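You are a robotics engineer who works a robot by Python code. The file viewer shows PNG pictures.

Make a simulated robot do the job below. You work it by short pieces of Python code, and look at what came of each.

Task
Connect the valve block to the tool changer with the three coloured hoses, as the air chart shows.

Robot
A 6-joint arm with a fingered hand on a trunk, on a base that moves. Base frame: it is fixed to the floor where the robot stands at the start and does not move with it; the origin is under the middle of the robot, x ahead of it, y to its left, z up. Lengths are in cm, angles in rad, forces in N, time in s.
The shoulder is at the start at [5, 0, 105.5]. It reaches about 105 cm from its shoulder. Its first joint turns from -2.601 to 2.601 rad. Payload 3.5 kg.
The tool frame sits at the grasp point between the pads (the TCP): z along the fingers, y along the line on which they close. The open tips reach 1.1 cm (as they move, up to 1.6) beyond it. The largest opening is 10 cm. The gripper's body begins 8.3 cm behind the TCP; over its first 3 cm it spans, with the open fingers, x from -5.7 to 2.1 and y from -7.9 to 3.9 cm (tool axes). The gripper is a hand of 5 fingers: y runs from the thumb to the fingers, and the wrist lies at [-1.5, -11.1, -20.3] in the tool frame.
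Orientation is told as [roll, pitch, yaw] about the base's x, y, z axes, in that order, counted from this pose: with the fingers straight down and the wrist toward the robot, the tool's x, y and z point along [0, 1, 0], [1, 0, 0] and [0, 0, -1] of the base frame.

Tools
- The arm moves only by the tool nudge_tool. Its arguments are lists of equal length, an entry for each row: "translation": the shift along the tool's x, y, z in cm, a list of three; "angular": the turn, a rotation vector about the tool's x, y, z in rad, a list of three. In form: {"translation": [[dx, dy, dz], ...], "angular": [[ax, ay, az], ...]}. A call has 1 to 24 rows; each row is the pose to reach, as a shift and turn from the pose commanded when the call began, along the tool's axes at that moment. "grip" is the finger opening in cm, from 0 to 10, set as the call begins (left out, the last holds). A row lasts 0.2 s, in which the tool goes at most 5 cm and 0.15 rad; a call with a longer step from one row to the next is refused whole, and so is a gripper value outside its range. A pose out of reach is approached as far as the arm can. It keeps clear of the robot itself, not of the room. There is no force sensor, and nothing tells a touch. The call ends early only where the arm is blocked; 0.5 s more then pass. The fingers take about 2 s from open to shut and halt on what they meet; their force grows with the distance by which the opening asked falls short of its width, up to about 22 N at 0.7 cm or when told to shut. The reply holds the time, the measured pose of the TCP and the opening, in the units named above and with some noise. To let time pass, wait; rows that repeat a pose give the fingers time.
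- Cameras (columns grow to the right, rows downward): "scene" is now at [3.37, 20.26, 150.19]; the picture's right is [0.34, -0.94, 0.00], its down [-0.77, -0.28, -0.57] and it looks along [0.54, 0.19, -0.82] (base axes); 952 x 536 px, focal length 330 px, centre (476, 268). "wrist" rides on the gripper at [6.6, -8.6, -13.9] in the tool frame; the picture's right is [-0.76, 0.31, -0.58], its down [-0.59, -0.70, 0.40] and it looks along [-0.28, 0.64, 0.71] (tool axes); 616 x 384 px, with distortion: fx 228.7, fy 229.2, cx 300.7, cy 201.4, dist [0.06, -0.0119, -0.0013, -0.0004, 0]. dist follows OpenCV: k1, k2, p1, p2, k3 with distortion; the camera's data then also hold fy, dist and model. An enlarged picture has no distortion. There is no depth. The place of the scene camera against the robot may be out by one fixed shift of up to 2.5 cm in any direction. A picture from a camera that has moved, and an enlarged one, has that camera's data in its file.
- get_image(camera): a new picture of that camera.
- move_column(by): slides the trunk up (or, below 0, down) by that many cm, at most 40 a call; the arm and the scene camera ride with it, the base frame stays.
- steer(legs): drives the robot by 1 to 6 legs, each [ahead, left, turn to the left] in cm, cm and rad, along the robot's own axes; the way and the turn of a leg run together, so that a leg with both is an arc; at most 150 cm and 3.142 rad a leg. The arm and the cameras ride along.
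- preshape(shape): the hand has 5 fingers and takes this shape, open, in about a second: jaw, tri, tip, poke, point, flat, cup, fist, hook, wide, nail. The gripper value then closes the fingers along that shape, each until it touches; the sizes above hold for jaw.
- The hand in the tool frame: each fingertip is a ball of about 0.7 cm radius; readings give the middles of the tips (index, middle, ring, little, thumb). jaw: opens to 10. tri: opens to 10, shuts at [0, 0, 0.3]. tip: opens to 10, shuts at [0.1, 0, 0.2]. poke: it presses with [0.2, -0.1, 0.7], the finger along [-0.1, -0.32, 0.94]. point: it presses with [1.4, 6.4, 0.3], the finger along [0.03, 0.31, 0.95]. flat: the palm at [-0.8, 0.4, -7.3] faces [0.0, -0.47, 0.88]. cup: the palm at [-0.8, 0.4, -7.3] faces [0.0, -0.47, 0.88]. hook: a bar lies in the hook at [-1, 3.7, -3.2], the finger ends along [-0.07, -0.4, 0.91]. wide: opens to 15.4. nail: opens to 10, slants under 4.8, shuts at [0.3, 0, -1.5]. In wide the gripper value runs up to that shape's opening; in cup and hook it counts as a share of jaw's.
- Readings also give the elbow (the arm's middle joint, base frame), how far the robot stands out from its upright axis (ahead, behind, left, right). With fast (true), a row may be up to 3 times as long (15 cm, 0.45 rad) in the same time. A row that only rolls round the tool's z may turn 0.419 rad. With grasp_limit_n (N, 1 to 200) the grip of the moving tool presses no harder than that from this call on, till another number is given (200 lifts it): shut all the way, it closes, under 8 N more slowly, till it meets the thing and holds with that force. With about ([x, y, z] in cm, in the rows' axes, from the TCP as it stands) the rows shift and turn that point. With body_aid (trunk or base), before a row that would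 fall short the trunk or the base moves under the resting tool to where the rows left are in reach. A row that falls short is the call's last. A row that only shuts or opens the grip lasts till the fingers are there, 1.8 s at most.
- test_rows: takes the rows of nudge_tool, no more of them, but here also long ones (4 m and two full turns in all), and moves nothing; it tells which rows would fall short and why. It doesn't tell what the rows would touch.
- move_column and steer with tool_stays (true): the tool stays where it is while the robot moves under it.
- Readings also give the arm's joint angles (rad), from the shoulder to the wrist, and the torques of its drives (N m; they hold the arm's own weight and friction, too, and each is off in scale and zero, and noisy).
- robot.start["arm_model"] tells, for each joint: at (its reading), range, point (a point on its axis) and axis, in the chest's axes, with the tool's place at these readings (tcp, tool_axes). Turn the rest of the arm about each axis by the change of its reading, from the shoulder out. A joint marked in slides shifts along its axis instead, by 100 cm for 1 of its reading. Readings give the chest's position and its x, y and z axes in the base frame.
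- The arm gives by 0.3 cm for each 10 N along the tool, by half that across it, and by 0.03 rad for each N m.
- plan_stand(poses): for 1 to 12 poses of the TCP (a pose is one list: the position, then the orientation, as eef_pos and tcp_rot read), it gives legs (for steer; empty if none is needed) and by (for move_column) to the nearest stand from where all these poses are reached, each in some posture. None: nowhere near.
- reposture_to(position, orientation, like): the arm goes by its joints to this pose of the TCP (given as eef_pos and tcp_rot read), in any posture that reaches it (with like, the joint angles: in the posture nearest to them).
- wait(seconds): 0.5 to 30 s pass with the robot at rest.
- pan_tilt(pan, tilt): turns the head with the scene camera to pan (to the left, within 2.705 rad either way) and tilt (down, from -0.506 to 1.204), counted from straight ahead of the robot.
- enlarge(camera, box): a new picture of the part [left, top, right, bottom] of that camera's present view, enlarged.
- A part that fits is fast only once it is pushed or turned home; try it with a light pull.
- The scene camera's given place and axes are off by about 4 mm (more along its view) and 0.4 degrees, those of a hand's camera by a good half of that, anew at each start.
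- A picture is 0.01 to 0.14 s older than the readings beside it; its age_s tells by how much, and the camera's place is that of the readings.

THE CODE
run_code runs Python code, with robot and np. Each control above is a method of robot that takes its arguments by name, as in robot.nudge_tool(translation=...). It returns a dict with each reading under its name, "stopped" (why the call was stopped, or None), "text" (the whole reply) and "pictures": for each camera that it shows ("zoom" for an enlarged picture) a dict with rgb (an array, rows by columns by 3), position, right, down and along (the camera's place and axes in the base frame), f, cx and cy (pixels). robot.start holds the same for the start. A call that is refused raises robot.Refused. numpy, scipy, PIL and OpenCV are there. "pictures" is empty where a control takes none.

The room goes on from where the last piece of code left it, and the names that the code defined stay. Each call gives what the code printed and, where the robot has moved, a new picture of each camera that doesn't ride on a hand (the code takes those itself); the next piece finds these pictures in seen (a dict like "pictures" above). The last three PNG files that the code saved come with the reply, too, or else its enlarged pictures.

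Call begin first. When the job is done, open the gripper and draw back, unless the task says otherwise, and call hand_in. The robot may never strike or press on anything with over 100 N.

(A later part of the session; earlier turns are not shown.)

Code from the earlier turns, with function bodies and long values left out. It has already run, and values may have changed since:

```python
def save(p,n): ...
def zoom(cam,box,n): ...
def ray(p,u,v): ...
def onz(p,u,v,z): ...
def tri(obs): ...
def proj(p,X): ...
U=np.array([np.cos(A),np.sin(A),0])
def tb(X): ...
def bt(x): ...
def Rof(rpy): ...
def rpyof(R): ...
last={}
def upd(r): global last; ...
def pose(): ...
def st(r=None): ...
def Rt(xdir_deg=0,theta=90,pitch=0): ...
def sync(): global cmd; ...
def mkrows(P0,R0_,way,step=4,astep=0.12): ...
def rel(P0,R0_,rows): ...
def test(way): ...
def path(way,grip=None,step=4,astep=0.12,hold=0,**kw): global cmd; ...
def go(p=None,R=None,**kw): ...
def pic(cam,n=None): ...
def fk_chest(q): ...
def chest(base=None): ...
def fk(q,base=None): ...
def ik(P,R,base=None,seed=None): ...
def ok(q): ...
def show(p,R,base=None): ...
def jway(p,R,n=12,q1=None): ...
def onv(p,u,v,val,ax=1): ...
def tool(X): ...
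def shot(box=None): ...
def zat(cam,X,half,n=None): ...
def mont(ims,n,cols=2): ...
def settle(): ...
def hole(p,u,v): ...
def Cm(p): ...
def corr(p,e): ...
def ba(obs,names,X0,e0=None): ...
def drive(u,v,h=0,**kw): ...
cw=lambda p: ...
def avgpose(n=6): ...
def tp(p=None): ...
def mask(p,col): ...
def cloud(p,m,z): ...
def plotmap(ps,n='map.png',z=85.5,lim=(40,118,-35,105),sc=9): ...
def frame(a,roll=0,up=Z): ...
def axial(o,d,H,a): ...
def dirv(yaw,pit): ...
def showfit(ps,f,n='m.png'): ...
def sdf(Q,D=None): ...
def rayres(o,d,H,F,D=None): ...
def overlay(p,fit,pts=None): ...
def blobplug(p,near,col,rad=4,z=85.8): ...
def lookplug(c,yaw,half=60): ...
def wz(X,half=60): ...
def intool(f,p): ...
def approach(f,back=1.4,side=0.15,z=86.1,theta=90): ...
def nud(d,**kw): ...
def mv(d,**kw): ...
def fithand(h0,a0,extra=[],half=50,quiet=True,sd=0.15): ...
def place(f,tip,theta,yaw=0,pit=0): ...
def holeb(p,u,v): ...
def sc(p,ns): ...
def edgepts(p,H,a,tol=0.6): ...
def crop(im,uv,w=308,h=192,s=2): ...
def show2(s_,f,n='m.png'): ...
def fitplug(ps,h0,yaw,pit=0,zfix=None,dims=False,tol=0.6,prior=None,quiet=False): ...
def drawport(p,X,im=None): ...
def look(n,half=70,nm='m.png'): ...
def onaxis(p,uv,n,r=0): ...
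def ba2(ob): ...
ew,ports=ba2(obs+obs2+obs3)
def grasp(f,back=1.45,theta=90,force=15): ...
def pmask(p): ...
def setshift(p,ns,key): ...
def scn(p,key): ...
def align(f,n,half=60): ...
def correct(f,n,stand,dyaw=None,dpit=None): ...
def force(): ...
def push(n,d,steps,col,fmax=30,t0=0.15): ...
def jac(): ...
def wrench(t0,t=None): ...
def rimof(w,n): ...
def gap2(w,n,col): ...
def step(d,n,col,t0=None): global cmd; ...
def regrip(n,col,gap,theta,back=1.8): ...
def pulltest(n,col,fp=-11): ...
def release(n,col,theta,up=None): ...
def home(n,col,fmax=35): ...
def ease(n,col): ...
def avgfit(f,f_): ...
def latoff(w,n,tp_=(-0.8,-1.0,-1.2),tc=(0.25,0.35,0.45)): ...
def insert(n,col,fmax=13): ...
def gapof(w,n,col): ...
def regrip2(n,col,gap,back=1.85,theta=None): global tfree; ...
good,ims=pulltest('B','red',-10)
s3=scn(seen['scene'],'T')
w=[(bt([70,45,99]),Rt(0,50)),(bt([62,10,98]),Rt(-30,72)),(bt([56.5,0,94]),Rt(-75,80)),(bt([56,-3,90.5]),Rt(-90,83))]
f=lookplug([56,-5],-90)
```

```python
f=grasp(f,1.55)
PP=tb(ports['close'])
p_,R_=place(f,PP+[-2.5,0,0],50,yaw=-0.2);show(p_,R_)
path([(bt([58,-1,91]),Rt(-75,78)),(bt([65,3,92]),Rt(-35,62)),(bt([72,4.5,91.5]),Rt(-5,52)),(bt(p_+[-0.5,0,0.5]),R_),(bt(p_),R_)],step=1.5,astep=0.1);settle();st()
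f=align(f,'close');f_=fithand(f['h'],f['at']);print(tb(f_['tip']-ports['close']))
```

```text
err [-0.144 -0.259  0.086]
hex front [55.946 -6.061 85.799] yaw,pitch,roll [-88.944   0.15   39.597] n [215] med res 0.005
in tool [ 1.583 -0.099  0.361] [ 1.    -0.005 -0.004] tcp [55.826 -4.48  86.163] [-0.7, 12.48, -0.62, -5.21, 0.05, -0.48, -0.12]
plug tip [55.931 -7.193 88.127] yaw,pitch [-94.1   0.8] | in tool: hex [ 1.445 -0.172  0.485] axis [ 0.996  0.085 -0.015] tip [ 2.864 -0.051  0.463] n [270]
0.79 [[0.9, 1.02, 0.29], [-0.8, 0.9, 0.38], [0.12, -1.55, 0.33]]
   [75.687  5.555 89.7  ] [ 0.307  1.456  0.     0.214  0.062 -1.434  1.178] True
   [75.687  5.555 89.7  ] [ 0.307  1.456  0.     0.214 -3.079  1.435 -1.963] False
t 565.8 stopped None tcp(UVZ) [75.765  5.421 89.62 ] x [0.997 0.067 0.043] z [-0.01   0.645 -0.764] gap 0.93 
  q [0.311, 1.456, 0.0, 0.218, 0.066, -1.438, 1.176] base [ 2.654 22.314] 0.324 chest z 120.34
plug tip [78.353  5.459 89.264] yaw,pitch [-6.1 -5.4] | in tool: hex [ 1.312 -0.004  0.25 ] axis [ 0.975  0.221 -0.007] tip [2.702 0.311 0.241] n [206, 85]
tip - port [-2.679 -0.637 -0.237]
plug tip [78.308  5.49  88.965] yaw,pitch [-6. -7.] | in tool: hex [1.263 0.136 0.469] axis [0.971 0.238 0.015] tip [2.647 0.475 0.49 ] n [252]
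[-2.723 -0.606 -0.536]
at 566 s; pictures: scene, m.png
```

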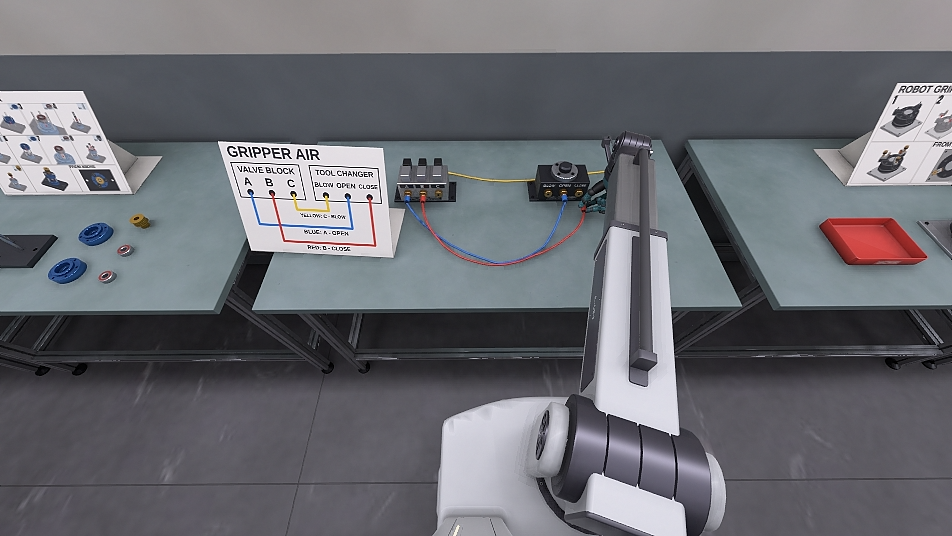

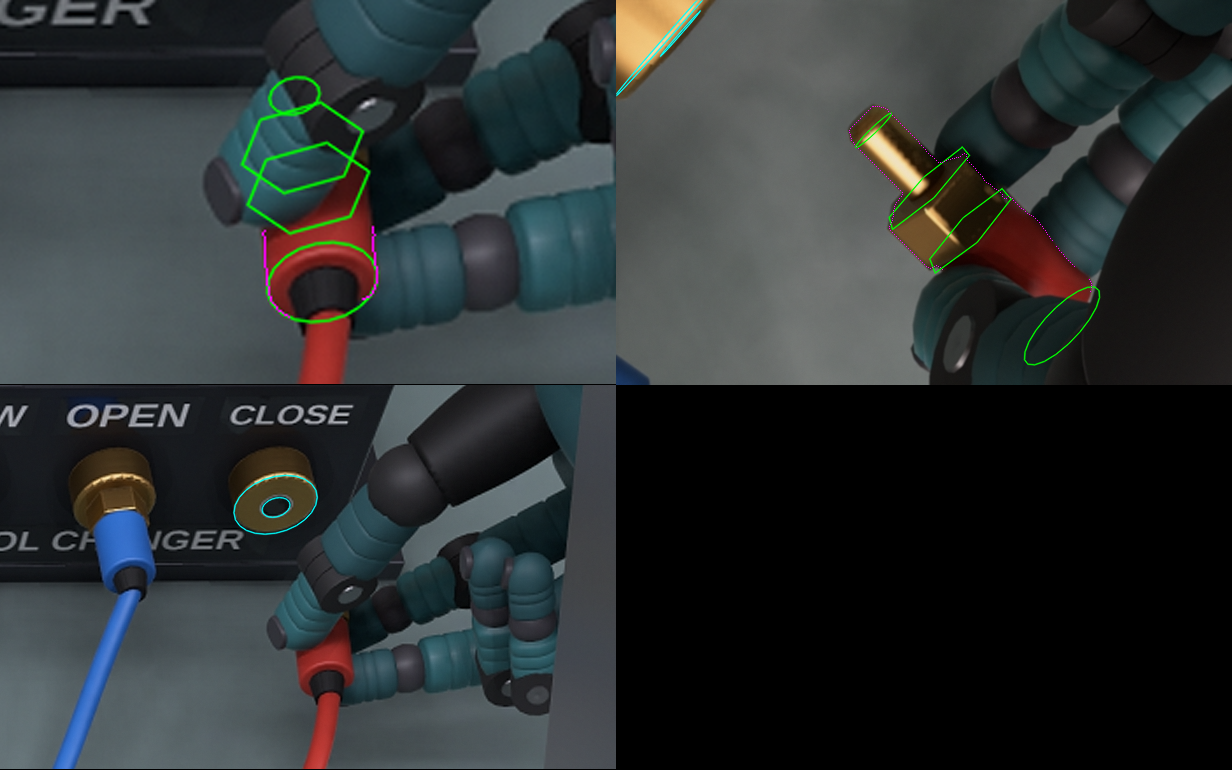

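```python
correct(avgfit(f,f_),'close',2.3)
f=align(f,'close');f_=fithand(f['h'],f['at']);g=avgfit(f,f_);print(tb(g['tip']-ports['close']),last['fingertips'])
```

```text
plug tip [78.863  5.809 89.709] yaw,pitch [-3.6  2. ] | in tool: hex [1.35  0.043 0.285] axis [ 0.967  0.247 -0.066] tip [2.728 0.394 0.191] n [212, 87]
tip - port [-2.169 -0.287  0.208]
plug tip [78.879  5.793 89.811] yaw,pitch [-3.7  0.8] | in tool: hex [ 1.383 -0.029  0.173] axis [ 0.963  0.263 -0.051] tip [2.756 0.346 0.101] n [257]
[-2.16  -0.295  0.26 ] [[0.84, 0.96, 0.31], [-1.06, 0.45, 0.28], [-2.29, -1.87, -5.53], [-3.16, -1.75, -6.33], [0.0, -1.42, 0.31]]
at 568 s; pictures: scene, m.png
```

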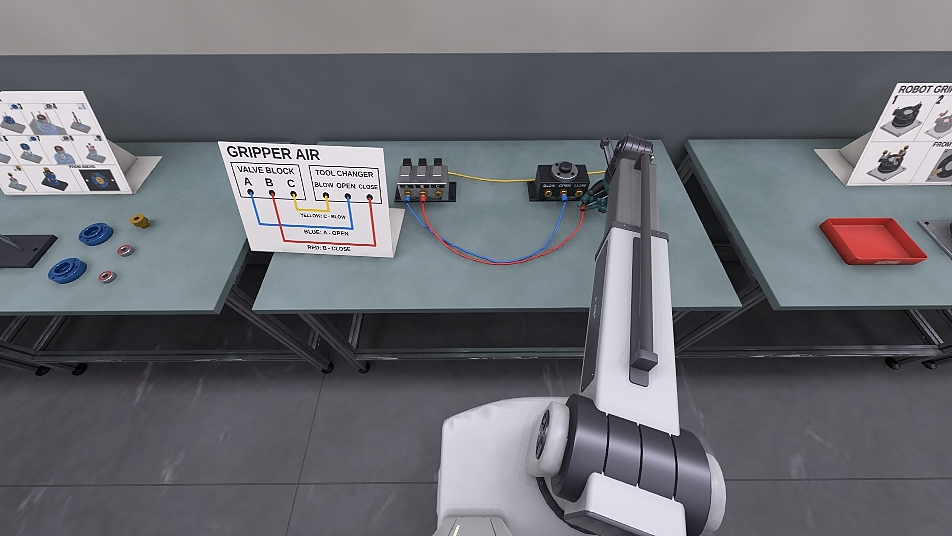

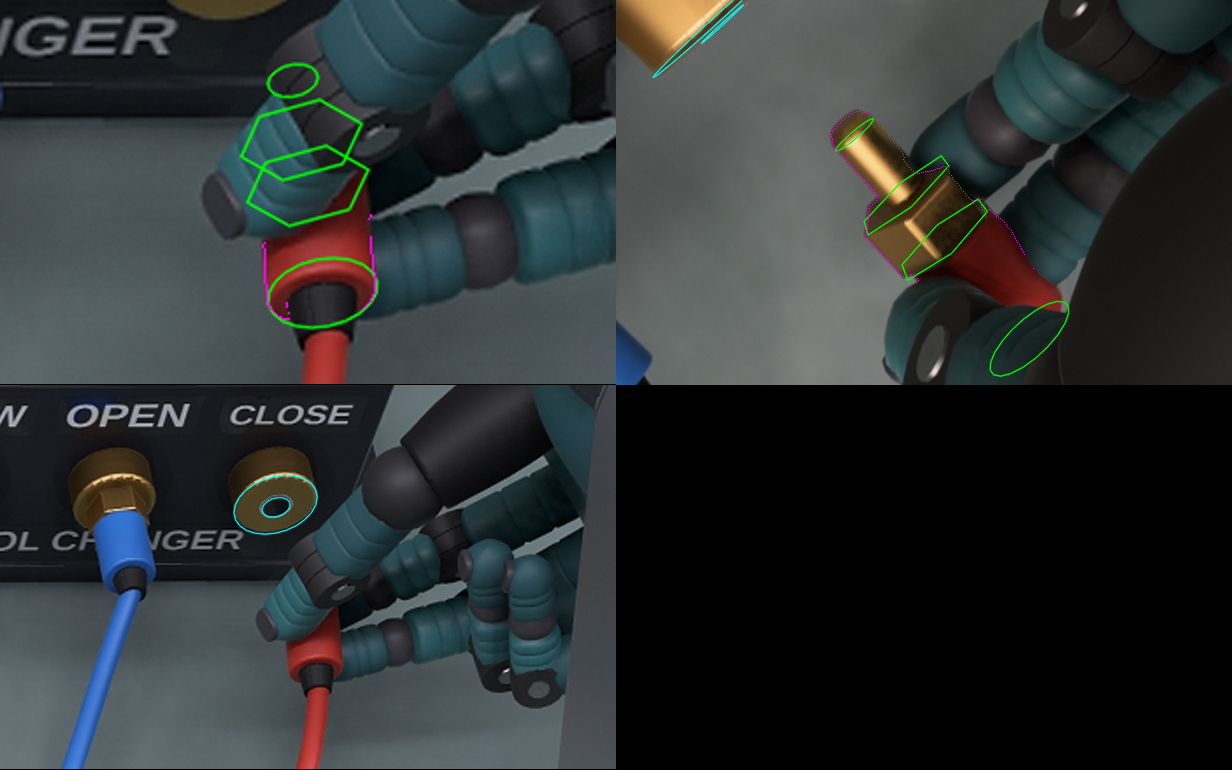

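```python
correct(g,'close',1.8,dyaw=-2.5,dpit=1.0)
f=align(f,'close');f_=fithand(f['h'],f['at']);g=avgfit(f,f_);print(tb(g['tip']-ports['close']))
d=tb(ports['close']-g['tip']);mv([d[0]-0.35,d[1]*0.7,d[2]*0.7],step=0.7);settle()
w,s=look('close',nm='z1.png');print(latoff(w,'close'))
```

```text
plug tip [79.182  6.091 89.292] yaw,pitch [-2.5 -1.5] | in tool: hex [1.204 0.202 0.377] axis [ 0.955  0.293 -0.048] tip [2.565 0.619 0.309] n [214, 92]
tip - port [-1.85  -0.005 -0.209]
plug tip [79.199  6.084 89.263] yaw,pitch [-2.5 -7.5] | in tool: hex [1.245 0.14  0.279] axis [0.934 0.356 0.033] tip [2.576 0.647 0.326] n [264]
[-1.841 -0.009 -0.223]
tcp [78.02   5.844 89.639] cmd [77.968  6.082 89.739] tq [-0.28, 17.57, -0.33, -3.33, 0.25, 0.37, -0.11] [[0.79, 0.94, 0.23], [-1.04, 0.52, 0.24], [-0.11, -1.36, 0.33]]
pin [[0.04, 0.68], [0.04, 0.68], [0.05, 0.66]] collar [[0.03, 2.32], [0.03, 2.32], [0.03, 2.32]] sd [-0.    1.    0.09]
0.01000000000000012
at 570 s; pictures: scene, m.png, z1.png
```

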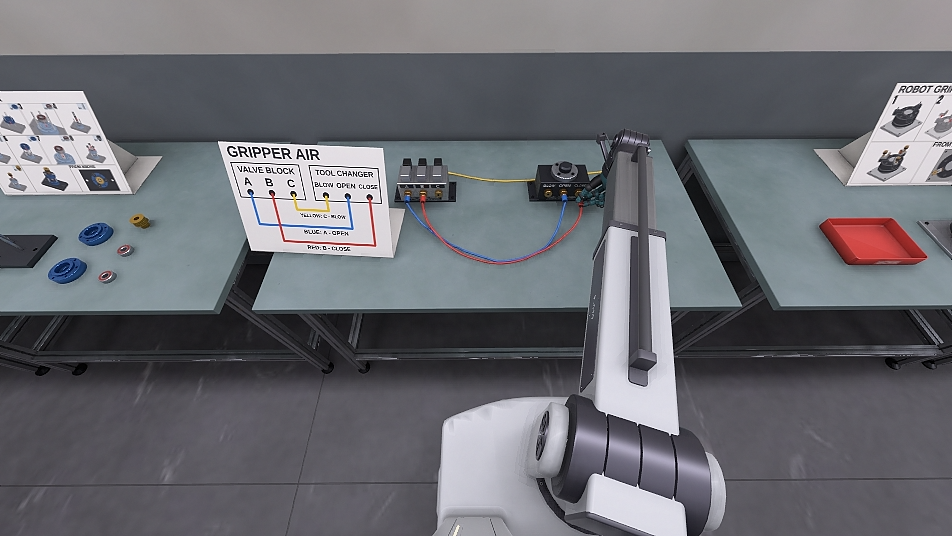

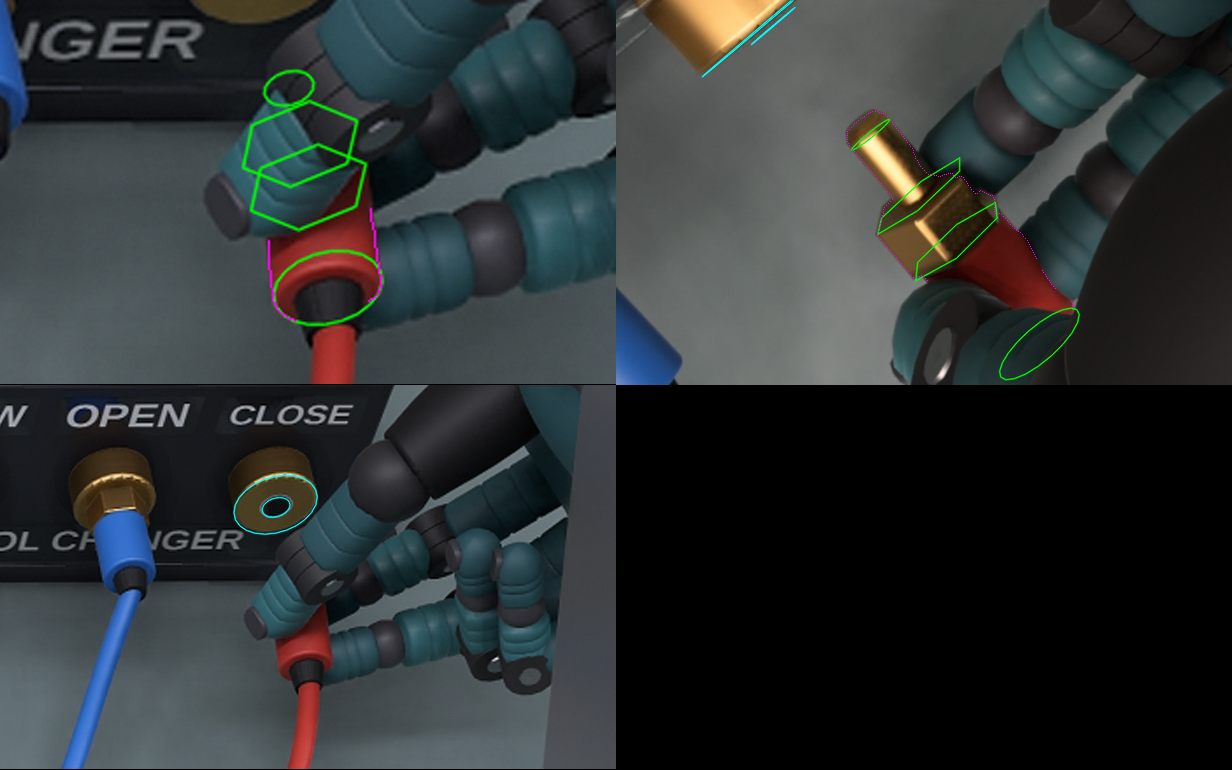

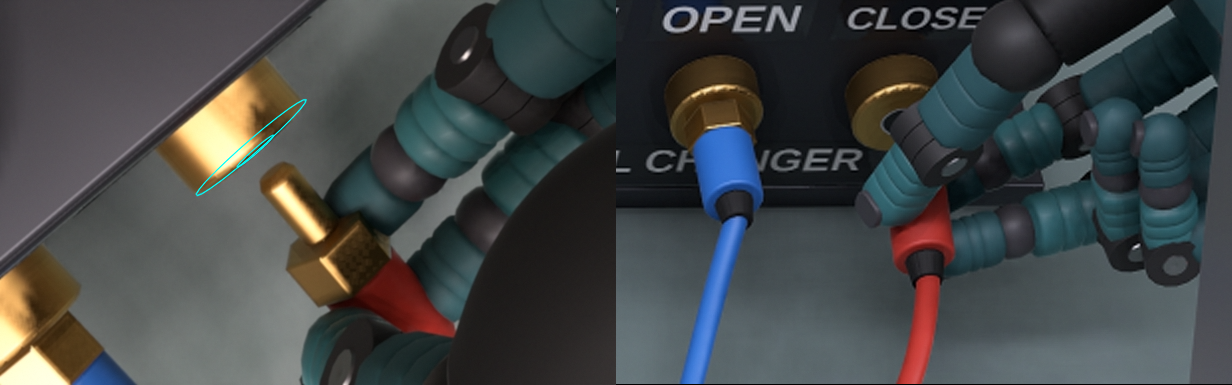

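```python
tfree=last['joint torques']
ims=insert('close','red',12)
```

```text
[0.25, -0.0, 0] tcp [78.24  5.85 89.62] gap 1.73 W [ 0.2  0.1 -0.5 -0.   0.1  0.1] tips x [ 0.85 -1.13 -0.19]
[0.25, -0.0, 0] tcp [78.57  5.78 89.72] gap 1.46 W [ 1.1 -0.2  0.1 -0.   0.1  0. ] tips x [ 0.85 -1.13 -0.19]
[0.25, 0.0, 0] tcp [78.57  5.76 89.59] gap 1.50 W [ 4.7  0.2  0.6 -0.  -0.1  0.1] tips x [ 0.85 -1.13 -0.28]
[0.25, -0.0, 0] tcp [78.83  5.86 89.7 ] gap 1.48 W [ 7.  -0.8  0.1  0.  -0.2  0.1] tips x [ 0.85 -1.13 -0.28]
[0.25, 0.01, 0] tcp [78.98  5.81 89.72] gap 1.47 W [10.7 -0.7  0.   0.  -0.3  0.1] tips x [ 0.76 -1.13 -0.25]
code78:7: RuntimeWarning: Mean of empty slice
  settle();w=wz(ports[n]-U*1.0,60);w['gap']=np.nanmean(gapof(w,n,col));w['W']=wrench(t0 or tfree)
[0.25, 0.01, 0] tcp [79.49  5.59 89.84] gap nan W [ 2.4  0.7 -0.8  0.  -0.1  0.1] tips x [ 0.72 -0.89  0.2 ]
[0.25, -0.01, 0] tcp [79.38  5.49 89.76] gap nan W [ 5.4  1.1 -1.2  0.  -0.1  0.1] tips x [ 0.87 -0.87  0.23]
[0.25, -0.01, 0] tcp [79.62  5.58 89.87] gap nan W [12.5  0.7 -1.9  0.  -0.5  0.2] tips x [ 0.71 -0.91  0.04]
at 580 s; pictures: scene, m.png
```

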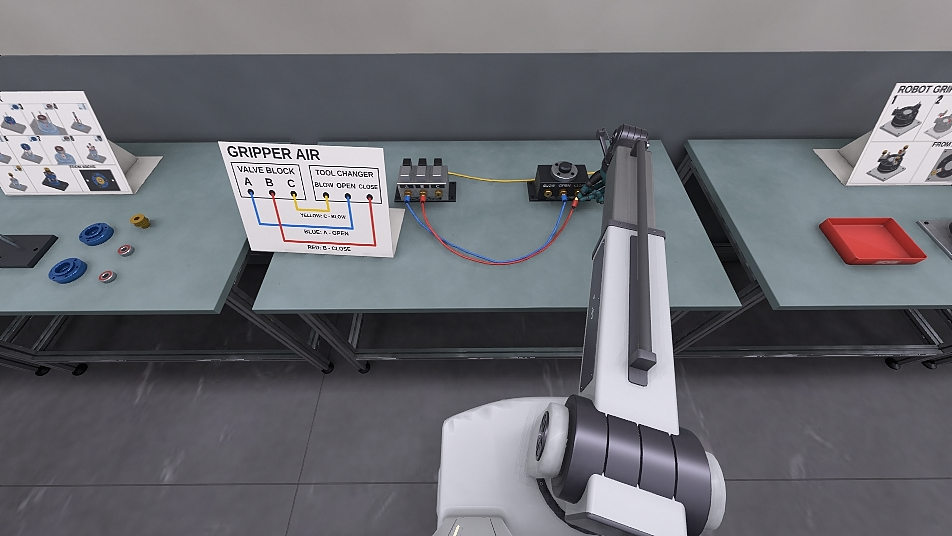

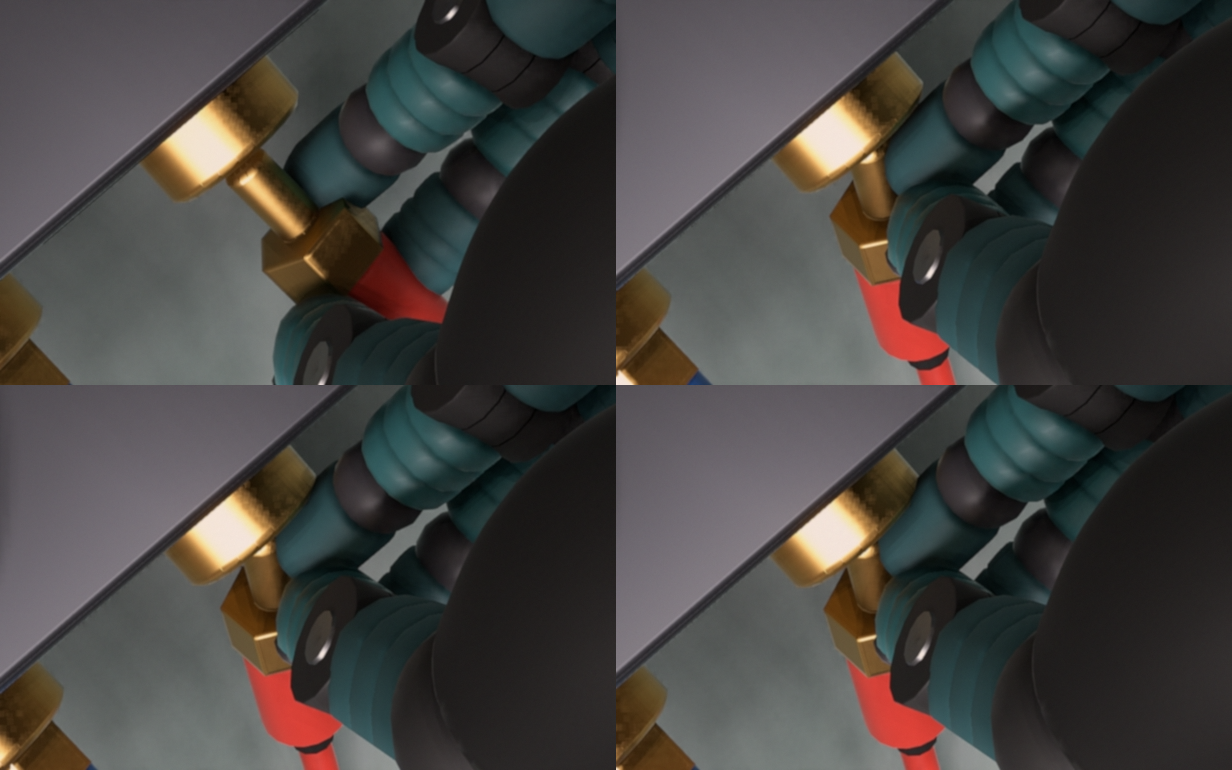

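```python
sync();mv([-2,0,0],step=1);go([73,3,97],Rt(-10,70),step=2,grip=3.2);go([72,6,96],Rt(-15,90));settle()
pw=cw(pic('wrist'));im=plotmap(pw,None,lim=(62,92,-12,25),sc=14)
s=zat('scene',ports['close']-U*4,60);mont([im,s],'m.png')
```

```text
at 585 s; pictures: scene, m.png
```

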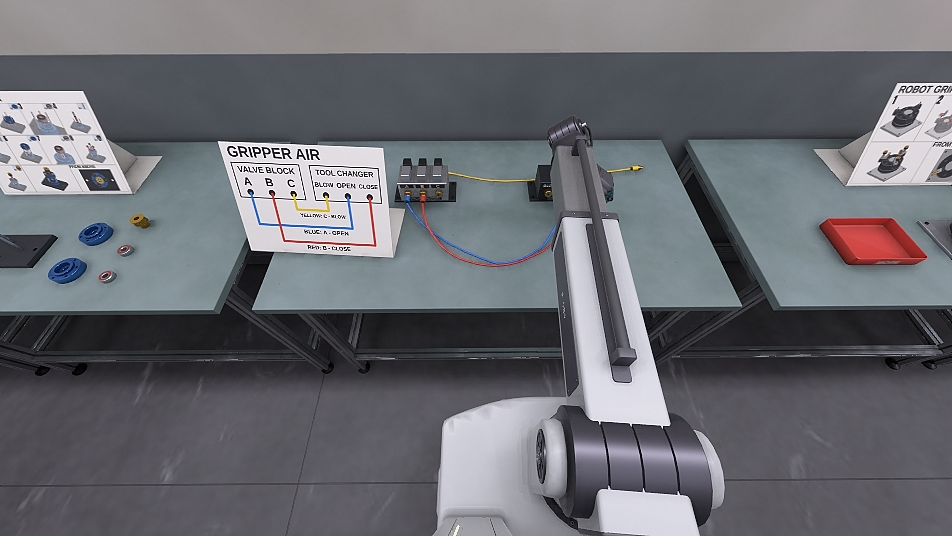

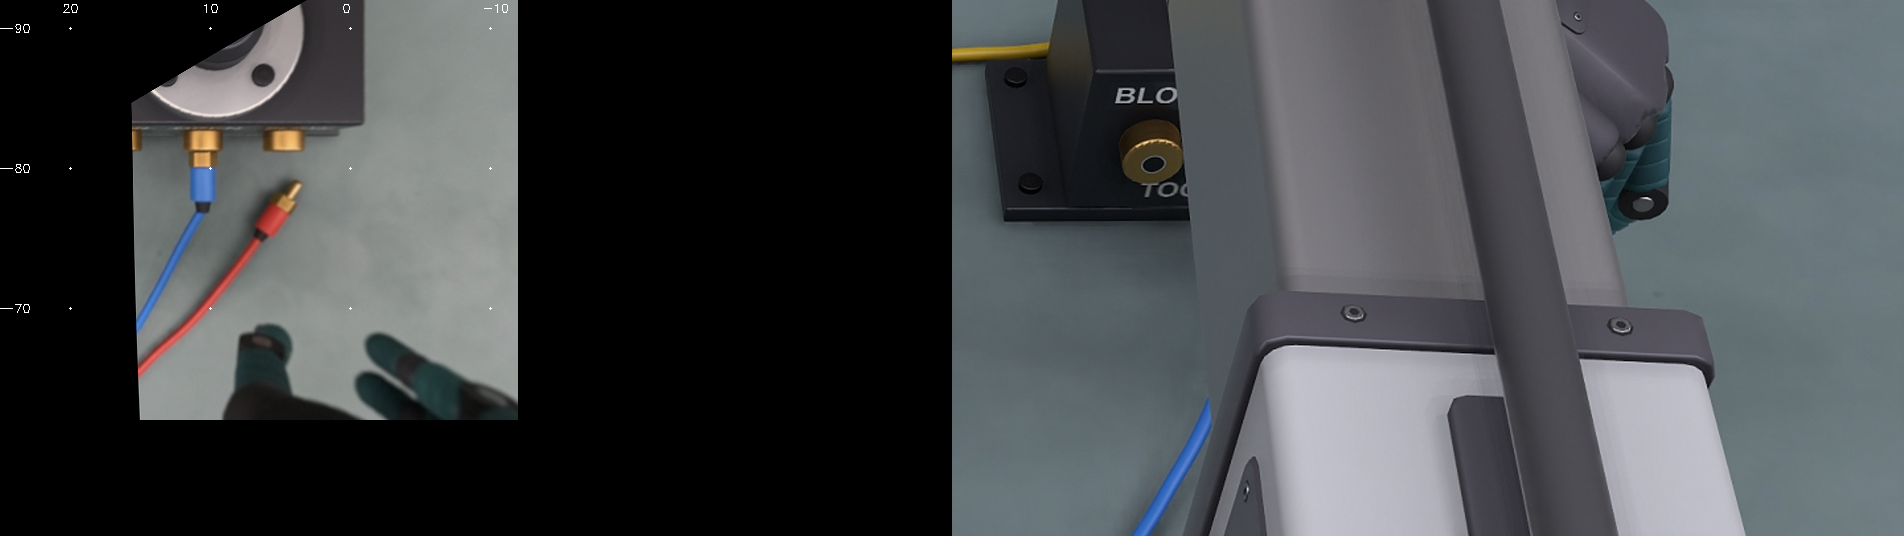

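```python
go([71.6,11.0,92],Rt(-35,72),grip=0.2,step=2,hold=4)
go([71.6,11.0,86.25],step=1.0)
go([64.5,4.5,86.25],step=0.8)
go([65.3,5.5,86.6]);go([66,4,94],Rt(-30,85),step=2,grip=3.2,hold=3);settle()
pw=cw(pic('wrist'));im=plotmap(pw,'m.png',lim=(55,85,-15,25),sc=14)
```

```text
at 595 s; pictures: scene, m.png
```

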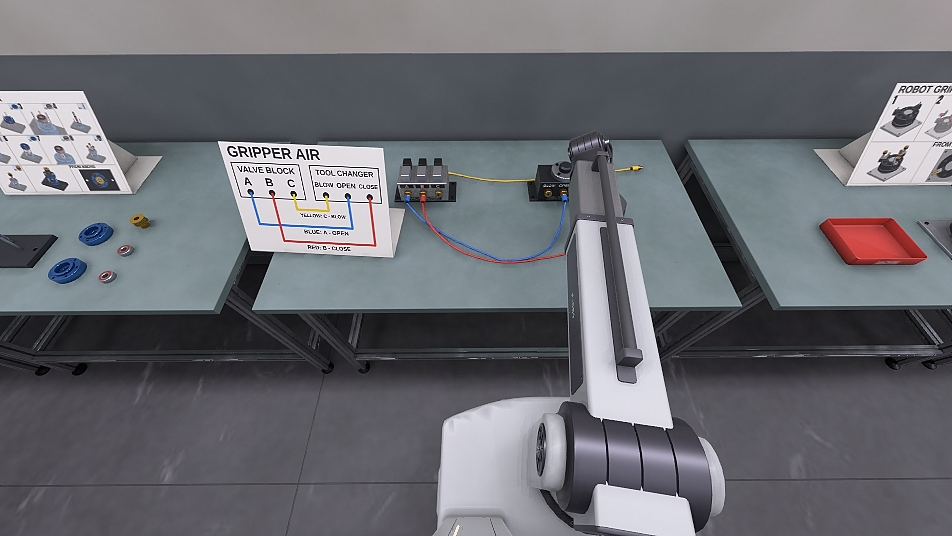

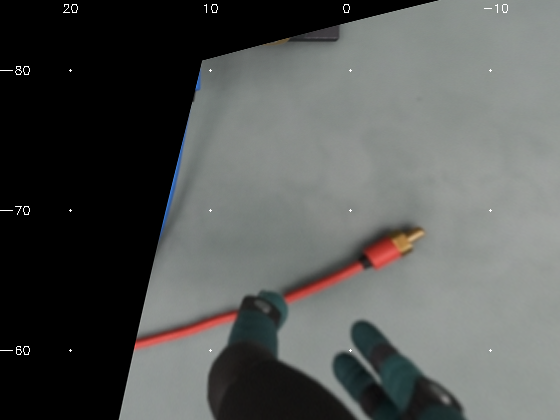

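```python
show([67.3,-2.5,88.6],Rt(-63,90));show([66.8,-1.5,91],Rt(-63,85))
go([66.8,-1.5,91],Rt(-63,85),step=2);settle()
f=lookplug([67.4,-3],-63)
def grasp(f,back=1.55,theta=90,grip=0.85):
    g=approach(f,back=back,theta=theta)
    nud([g['h'][0]-back,g['h'][1]+0.1,0])
    go(grip=grip,grasp_limit_n=200,hold=7)
    mv([0,0,2.0],step=0.8);settle()
    f2=fithand(np.array([back,-0.2,0.4]),np.array([1.,0,0]));print(last['finger_gap'],np.array(last['fingertips'])[[0,1,4]].tolist())
    mont([overlay(g['p'],g),overlay(f2['p'],f2)],'m.png');return f2
f=grasp(f,1.6)
```

```text
[67.3, -2.5, 88.6] [ 0.254  1.414  0.     0.241 -0.438 -1.894  2.374] True
   [67.3, -2.5, 88.6] [ 0.254  1.414  0.     0.241  2.704  1.894 -0.767] True
   [66.8, -1.5, 91] [ 0.259  1.456  0.     0.216 -0.382 -1.867  2.371] True
   [66.8, -1.5, 91] [ 0.259  1.456  0.     0.216  2.76   1.868 -0.77 ] True
hex front [68.13  -3.729 85.804] yaw,pitch,roll [-60.372  -0.169 -21.746] n [324] med res 0.007
err [ 0.166  0.281 -0.315]
hex front [68.195 -3.668 85.798] yaw,pitch,roll [-60.322   0.221  39.877] n [209] med res 0.006
in tool [ 1.41  -0.248  0.383] [1.    0.002 0.004] tcp [67.274 -2.567 86.168] [-0.48, 15.02, -0.47, -4.41, -0.1, -0.2, -0.07]
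plug tip [68.902 -4.761 87.624] yaw,pitch [-60.2  -0.6] | in tool: hex [ 1.505 -0.176  0.53 ] axis [1.    0.    0.016] tip [ 2.929 -0.176  0.553] n [260]
1.07 [[0.88, 1.14, 0.27], [-0.96, 1.08, 0.24], [0.04, -1.47, 0.3]]
at 604 s; pictures: scene, m.png
```

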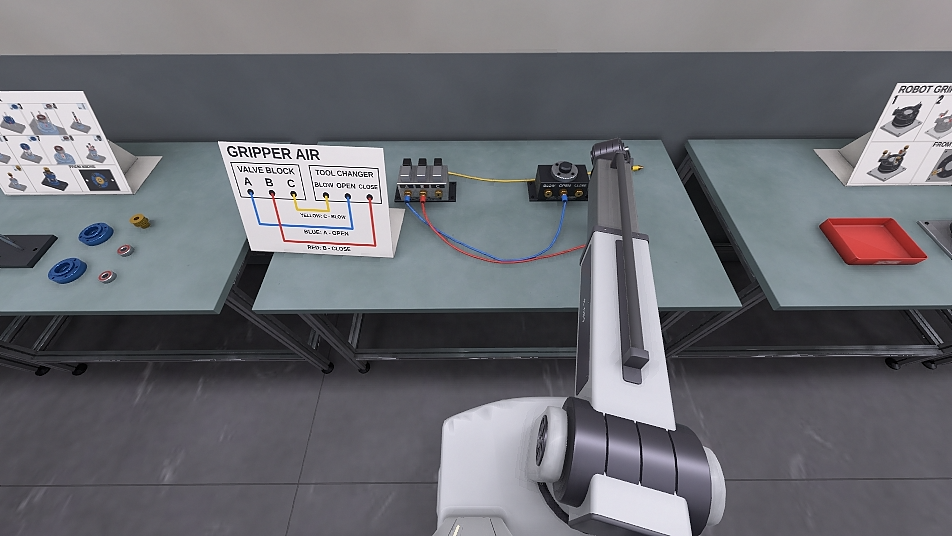

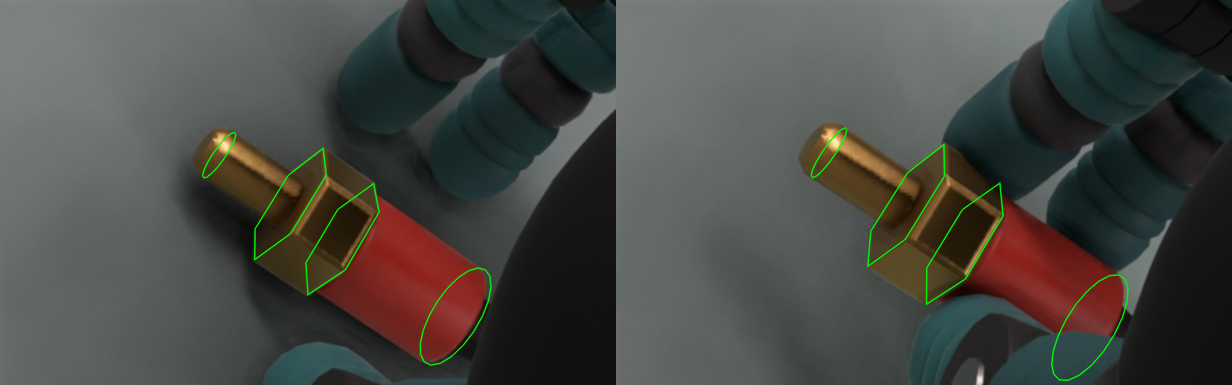

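```python
go(grip=0.5,hold=2)
p_,R_=place(f,PP+[-2.2,0,0],50,yaw=-0.2)
path([(bt([69,0,90.5]),Rt(-45,72)),(bt([73,4.5,90.5]),Rt(-10,53)),(bt(p_),R_)],step=1.5,astep=0.12);settle();st()
f=align(f,'close');f_=fithand(f['h'],f['at']);print(tb(f_['tip']-ports['close']),last['fingertips'])
```

```text
t 608.4 stopped None tcp(UVZ) [76.242  5.797 89.51 ] x [ 1.    -0.013  0.023] z [ 0.026  0.643 -0.766] gap 0.75 
  q [0.3, 1.456, 0.0, 0.222, 0.056, -1.449, 1.274] base [ 2.654 22.314] 0.324 chest z 120.22
plug tip [79.128  6.161 89.696] yaw,pitch [-2.   3.9] | in tool: hex [ 1.584 -0.41   0.245] axis [ 0.999 -0.014 -0.046] tip [ 3.007 -0.43   0.18 ] n [230, 84]
tip - port [-1.903  0.065  0.195]
plug tip [79.051  6.228 89.288] yaw,pitch [-1.8  2.2] | in tool: hex [ 1.495 -0.223  0.563] axis [ 1.     0.002 -0.021] tip [ 2.919 -0.22   0.533] n [278]
[-1.98   0.132 -0.212] [[0.92, 1.0, 0.32], [-1.01, 1.07, 0.36], [-2.31, -1.85, -5.38], [-3.17, -1.68, -6.19], [0.04, -1.45, 0.29]]
at 608 s; pictures: scene, m.png
```

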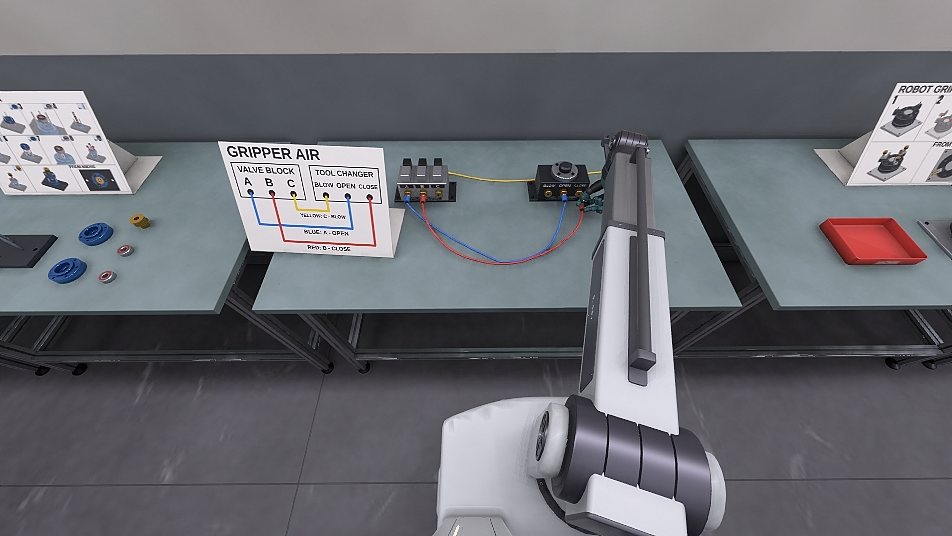

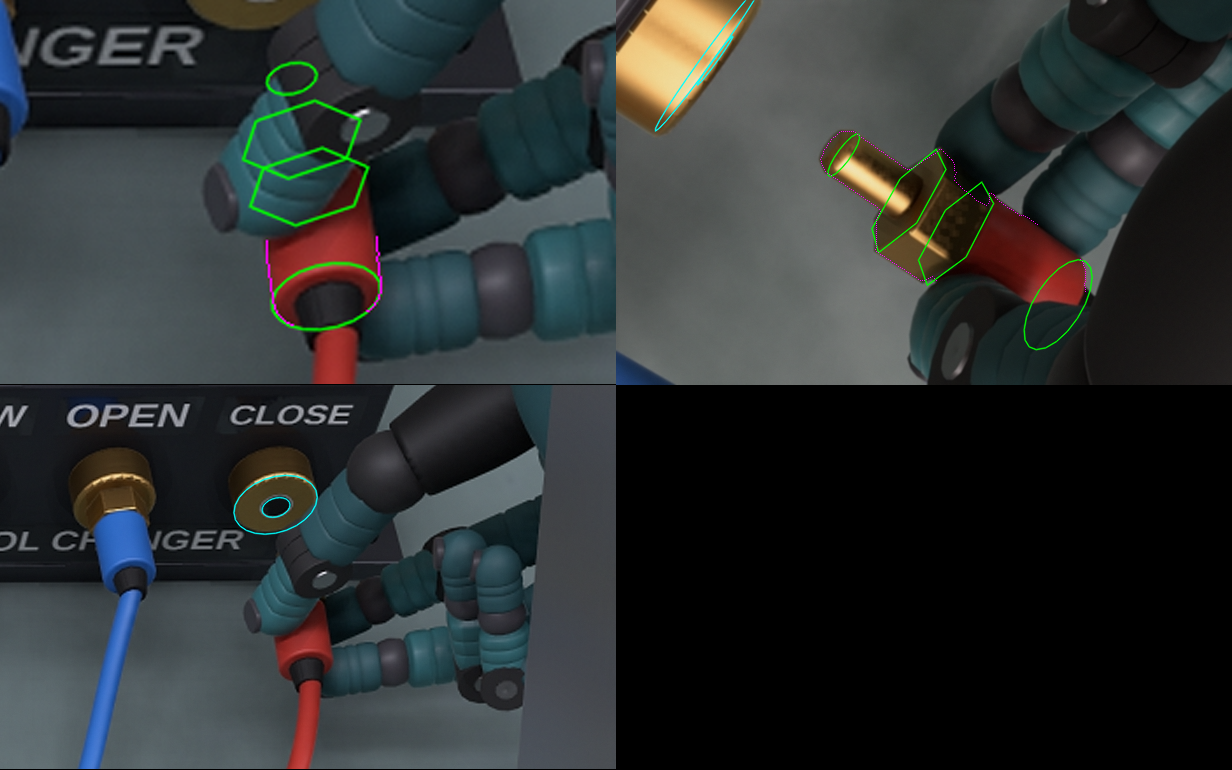

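```python
def insert(n,col,fmax=13):
    ims=[];F=np.zeros(3);miss=False
    for i in range(14):
        ims.append(step([0.2,round(float(np.clip(-F[1]*0.012,-.04,.04)),2),0],n,col));F=ims[-1]['W'];g=ims[-1]['gap']
        if F[0]>4.0 and not g<1.28: miss=True;print('MISS');step([-0.6,0,0],n,col);break
        if F[0]>fmax: break
    mont(ims[-4:],'m.png');return not miss,ims
g=avgfit(f,f_);correct(g,'close',0.45,dyaw=-1.5,dpit=2.5)
w,s=look('close',nm='z1.png');lo=latoff(w,'close');print(lo)
if abs(lo)<0.3:
    mv([0,-lo,0]);settle();tfree=last['joint torques']
    good,ims=insert('close','red',12)
```

```text
tcp [77.69   5.689 89.722] cmd [77.391  5.468 89.913] tq [-0.26, 18.15, -0.67, -2.96, 0.13, 0.05, -0.16] [[0.9, 1.07, 0.24], [-0.86, 1.04, 0.41], [0.1, -1.4, 0.32]]
pin [[-0.01, 0.68], [-0.0, 0.67], [0.0, 0.68]] collar [[0.07, 2.34], [0.07, 2.34], [0.07, 2.34]] sd [0.   0.99 0.16]
-0.07499999999999996
[0.2, -0.0, 0] tcp [77.85  5.75 89.7 ] gap 1.67 W [-0.  -0.  -0.2  0.  -0.1 -0. ] tips x [ 0.93 -0.84  0.03]
[0.2, 0.0, 0] tcp [78.03  5.72 89.61] gap 1.51 W [ 0.1 -0.  -0.2 -0.  -0.  -0.1] tips x [ 0.93 -0.86  0.03]
[0.2, 0.0, 0] tcp [78.39  5.62 89.58] gap 1.14 W [ 0.7 -0.8  0.2  0.  -0.1 -0.1] tips x [ 0.78 -0.86  0.03]
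[0.2, 0.01, 0] tcp [78.38  5.7  89.69] gap 1.19 W [ 3.2 -0.8  0.1  0.  -0.2 -0. ] tips x [ 0.78 -0.96  0.03]
[0.2, 0.01, 0] tcp [78.6   5.62 89.66] gap 1.01 W [ 4.7 -0.5  0.1  0.  -0.2  0. ] tips x [ 0.78 -0.96 -0.11]
[0.2, 0.01, 0] tcp [78.9   5.69 89.6 ] gap 0.67 W [ 5.2 -0.2 -0.  -0.  -0.2  0. ] tips x [ 0.94 -0.94  0.  ]
[0.2, 0.0, 0] tcp [78.96  5.62 89.61] gap 0.68 W [ 5.1 -0.5 -0.8  0.  -0.2 -0. ] tips x [ 0.76 -1.05 -0.12]
[0.2, 0.01, 0] tcp [79.09  5.56 89.61] gap 0.59 W [ 9.1 -1.1 -0.9  0.  -0.3  0.1] tips x [ 0.92 -0.99 -0.12]
[0.2, 0.01, 0] tcp [79.18  5.58 89.67] gap 0.56 W [11.1 -0.7 -0.7  0.  -0.4  0.1] tips x [ 0.83 -0.99 -0.08]
[0.2, 0.01, 0] tcp [79.39  5.67 89.7 ] gap 0.50 W [11.7 -0.5 -0.6  0.  -0.4  0.2] tips x [ 0.98 -0.71 -0.08]
[0.2, 0.01, 0] tcp [79.51  5.69 89.6 ] gap 0.48 W [12.1  0.2 -0.6  0.  -0.4  0.1] tips x [ 0.98 -0.86 -0.04]
at 624 s; pictures: scene, z1.png, m.png
```

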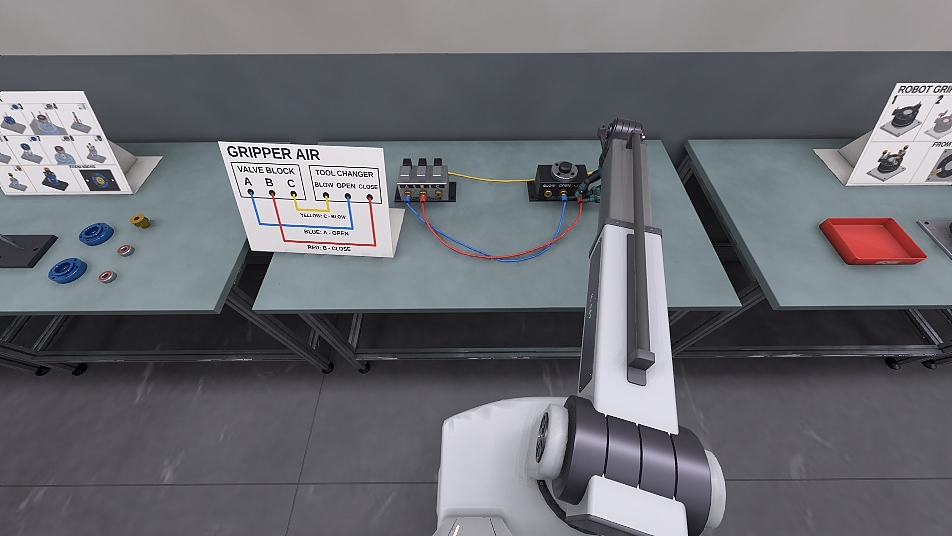

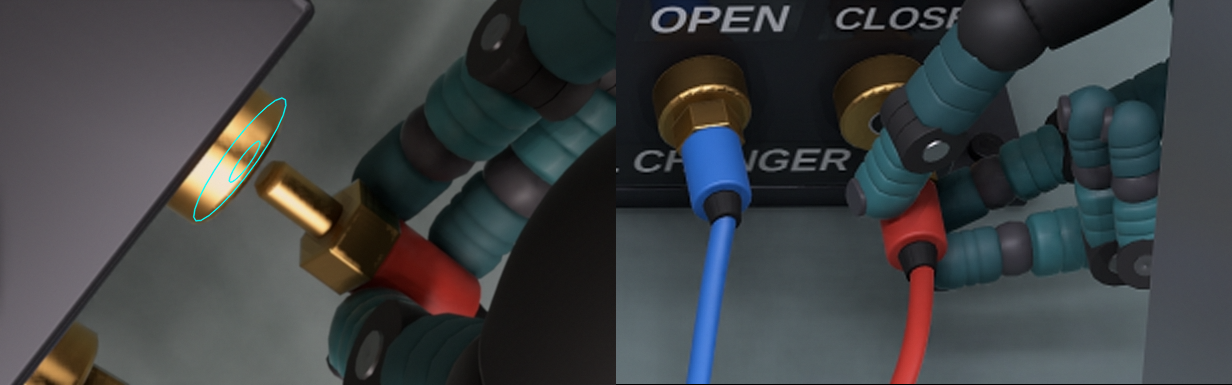

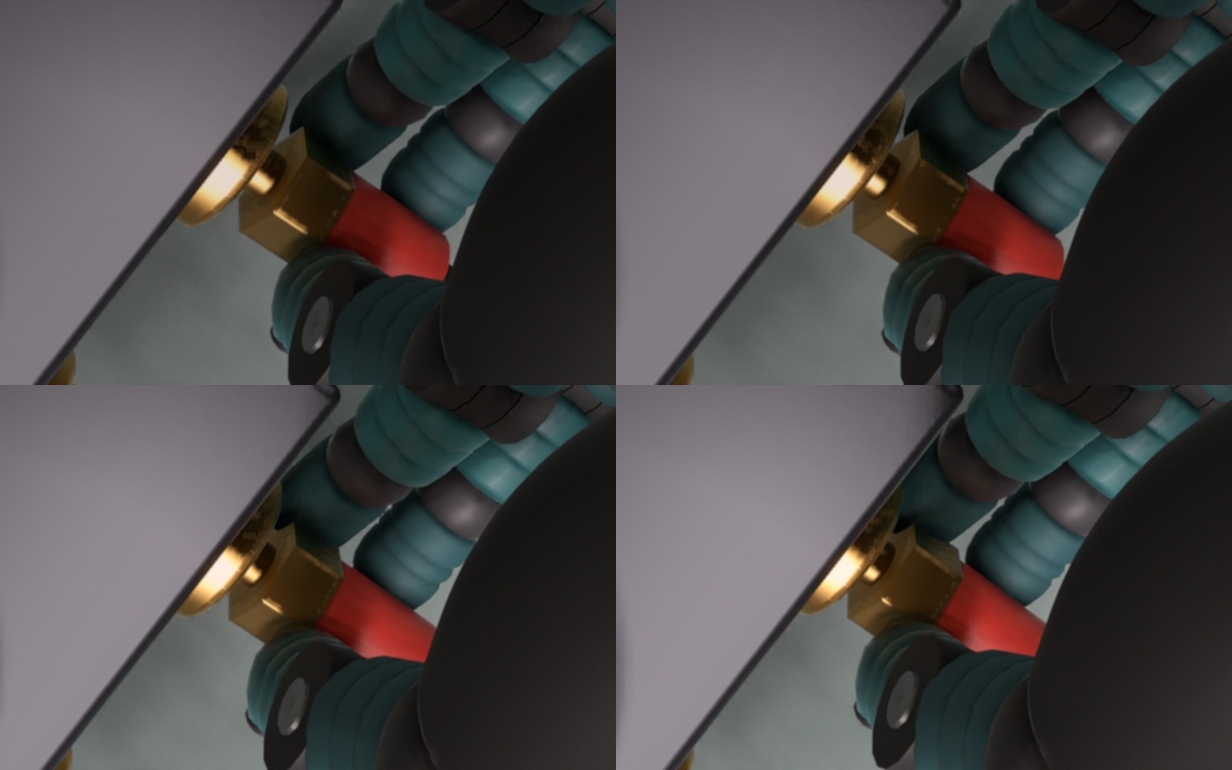

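```python
regrip2('close','red',0.5,theta=50)
ims=home('close','red',30)
good,ims=pulltest('close','red',-10);print(good)
mont(ims[-2:],'m.png')
```

```text
[-0.35, -0.0, 0.01] tcp [79.5   5.67 89.71] gap 0.46 W [ 3.4 -0.7 -1.1  0.  -0.1  0. ] tips x [ 0.98 -0.97  0.11]
[-0.1, 0.01, 0.01] tcp [79.46  5.69 89.73] gap 0.48 W [ 0.8 -0.2 -1.   0.  -0.1 -0. ] tips x [ 0.87 -0.89  0.11]
gap 0.47000000000003955 hex in tool [ 1.095 -0.18   0.394]
hex in tool [ 1.953 -0.165  0.169] [0.47 0.46 0.47]
[0.3, 0.01, 0.0] tcp [78.46  5.63 89.75] gap 0.37 W [20.7 -0.3 -2.   0.  -0.7  0.3] tips x [ 0.67 -0.72  0.23]
[0.17, 0.0, 0.02] tcp [78.68  5.57 89.54] gap 0.12 W [14.5  0.2 -0.   0.  -0.5  0.3] tips x [ 0.67 -0.72  0.23]
[0.17, -0.0, 0.0] tcp [78.74  5.71 89.59] gap 0.01 W [18.7 -0.  -2.3  0.  -0.6  0.2] tips x [ 0.67 -0.72  0.23]
[0.17, 0.0, 0.03] tcp [78.71  5.64 89.57] gap 0.07 W [28.3 -0.2 -4.1  0.1 -1.   0.4] tips x [ 0.67 -0.72  0.23]
[0.17, 0.0, 0.05] tcp [78.79  5.75 89.67] gap -0.01 W [32.7 -0.2 -2.7  0.1 -1.1  0.4] tips x [ 0.67 -0.72  0.23]
[0, 0.08, 0] tcp [78.79  5.76 89.67] gap -0.01 W [33.3 -0.2 -3.6  0.  -1.1  0.4] tips x [ 0.67 -0.72  0.23]
[0, 0, 0.1] tcp [78.8   5.77 89.7 ] gap -0.01 W [32.9 -0.5 -2.3  0.1 -1.2  0.5] tips x [ 0.67 -0.72  0.23]
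[0, -0.16, 0] tcp [78.8   5.75 89.7 ] gap -0.02 W [33.9 -1.8 -2.1  0.  -1.1  0.5] tips x [ 0.67 -0.72  0.23]
[0, 0, -0.2] tcp [78.77  5.74 89.63] gap 0.03 W [34.5 -3.2 -5.8  0.  -1.1  0.5] tips x [ 0.67 -0.88  0.21]
[0, 0.08, 0.1] tcp [78.76  5.75 89.66] gap 0.02 W [34.4 -2.3 -3.3  0.  -1.1  0.5] tips x [ 0.67 -0.88  0.21]
[-0.3, 0, 0] tcp [78.8   5.87 89.66] gap -0.04 W [23.  -0.8 -2.5  0.  -0.7  0.3] tips x [ 0.67 -0.88  0.21]
[-0.3, 0, 0] tcp [78.8   5.7  89.65] gap -0.07 W [13.9 -0.2 -0.6  0.  -0.6  0.2] tips x [ 0.67 -0.88  0.21]
[-0.3, 0, 0] tcp [78.58  5.7  89.66] gap 0.11 W [ 5.9  1.3 -0.6  0.  -0.2  0.1] tips x [ 0.67 -0.88  0.42]
[-0.3, 0, 0] tcp [78.73  5.71 89.61] gap -0.11 W [-2.8  1.6  0.6  0.  -0.   0. ] tips x [ 0.67 -0.72  0.42]
[-0.15, 0, 0] tcp [78.5   5.75 89.6 ] gap 0.08 W [-7.2  2.3  0.8  0.   0.1 -0.1] tips x [ 0.67 -0.72  0.5 ]
[-0.15, 0, 0] tcp [78.56  5.92 89.61] gap -0.01 W [-10.    2.7   1.3  -0.    0.3  -0.1] tips x [ 0.67 -0.72  0.5 ]
[np.float64(0.3), 0, 0] tcp [78.57  5.9  89.65] gap -0.01 W [-5.5  1.7  1.6  0.   0.1 -0.1] tips x [ 0.67 -0.72  0.5 ]
True
at 649 s; pictures: scene, z1.png, m.png
```

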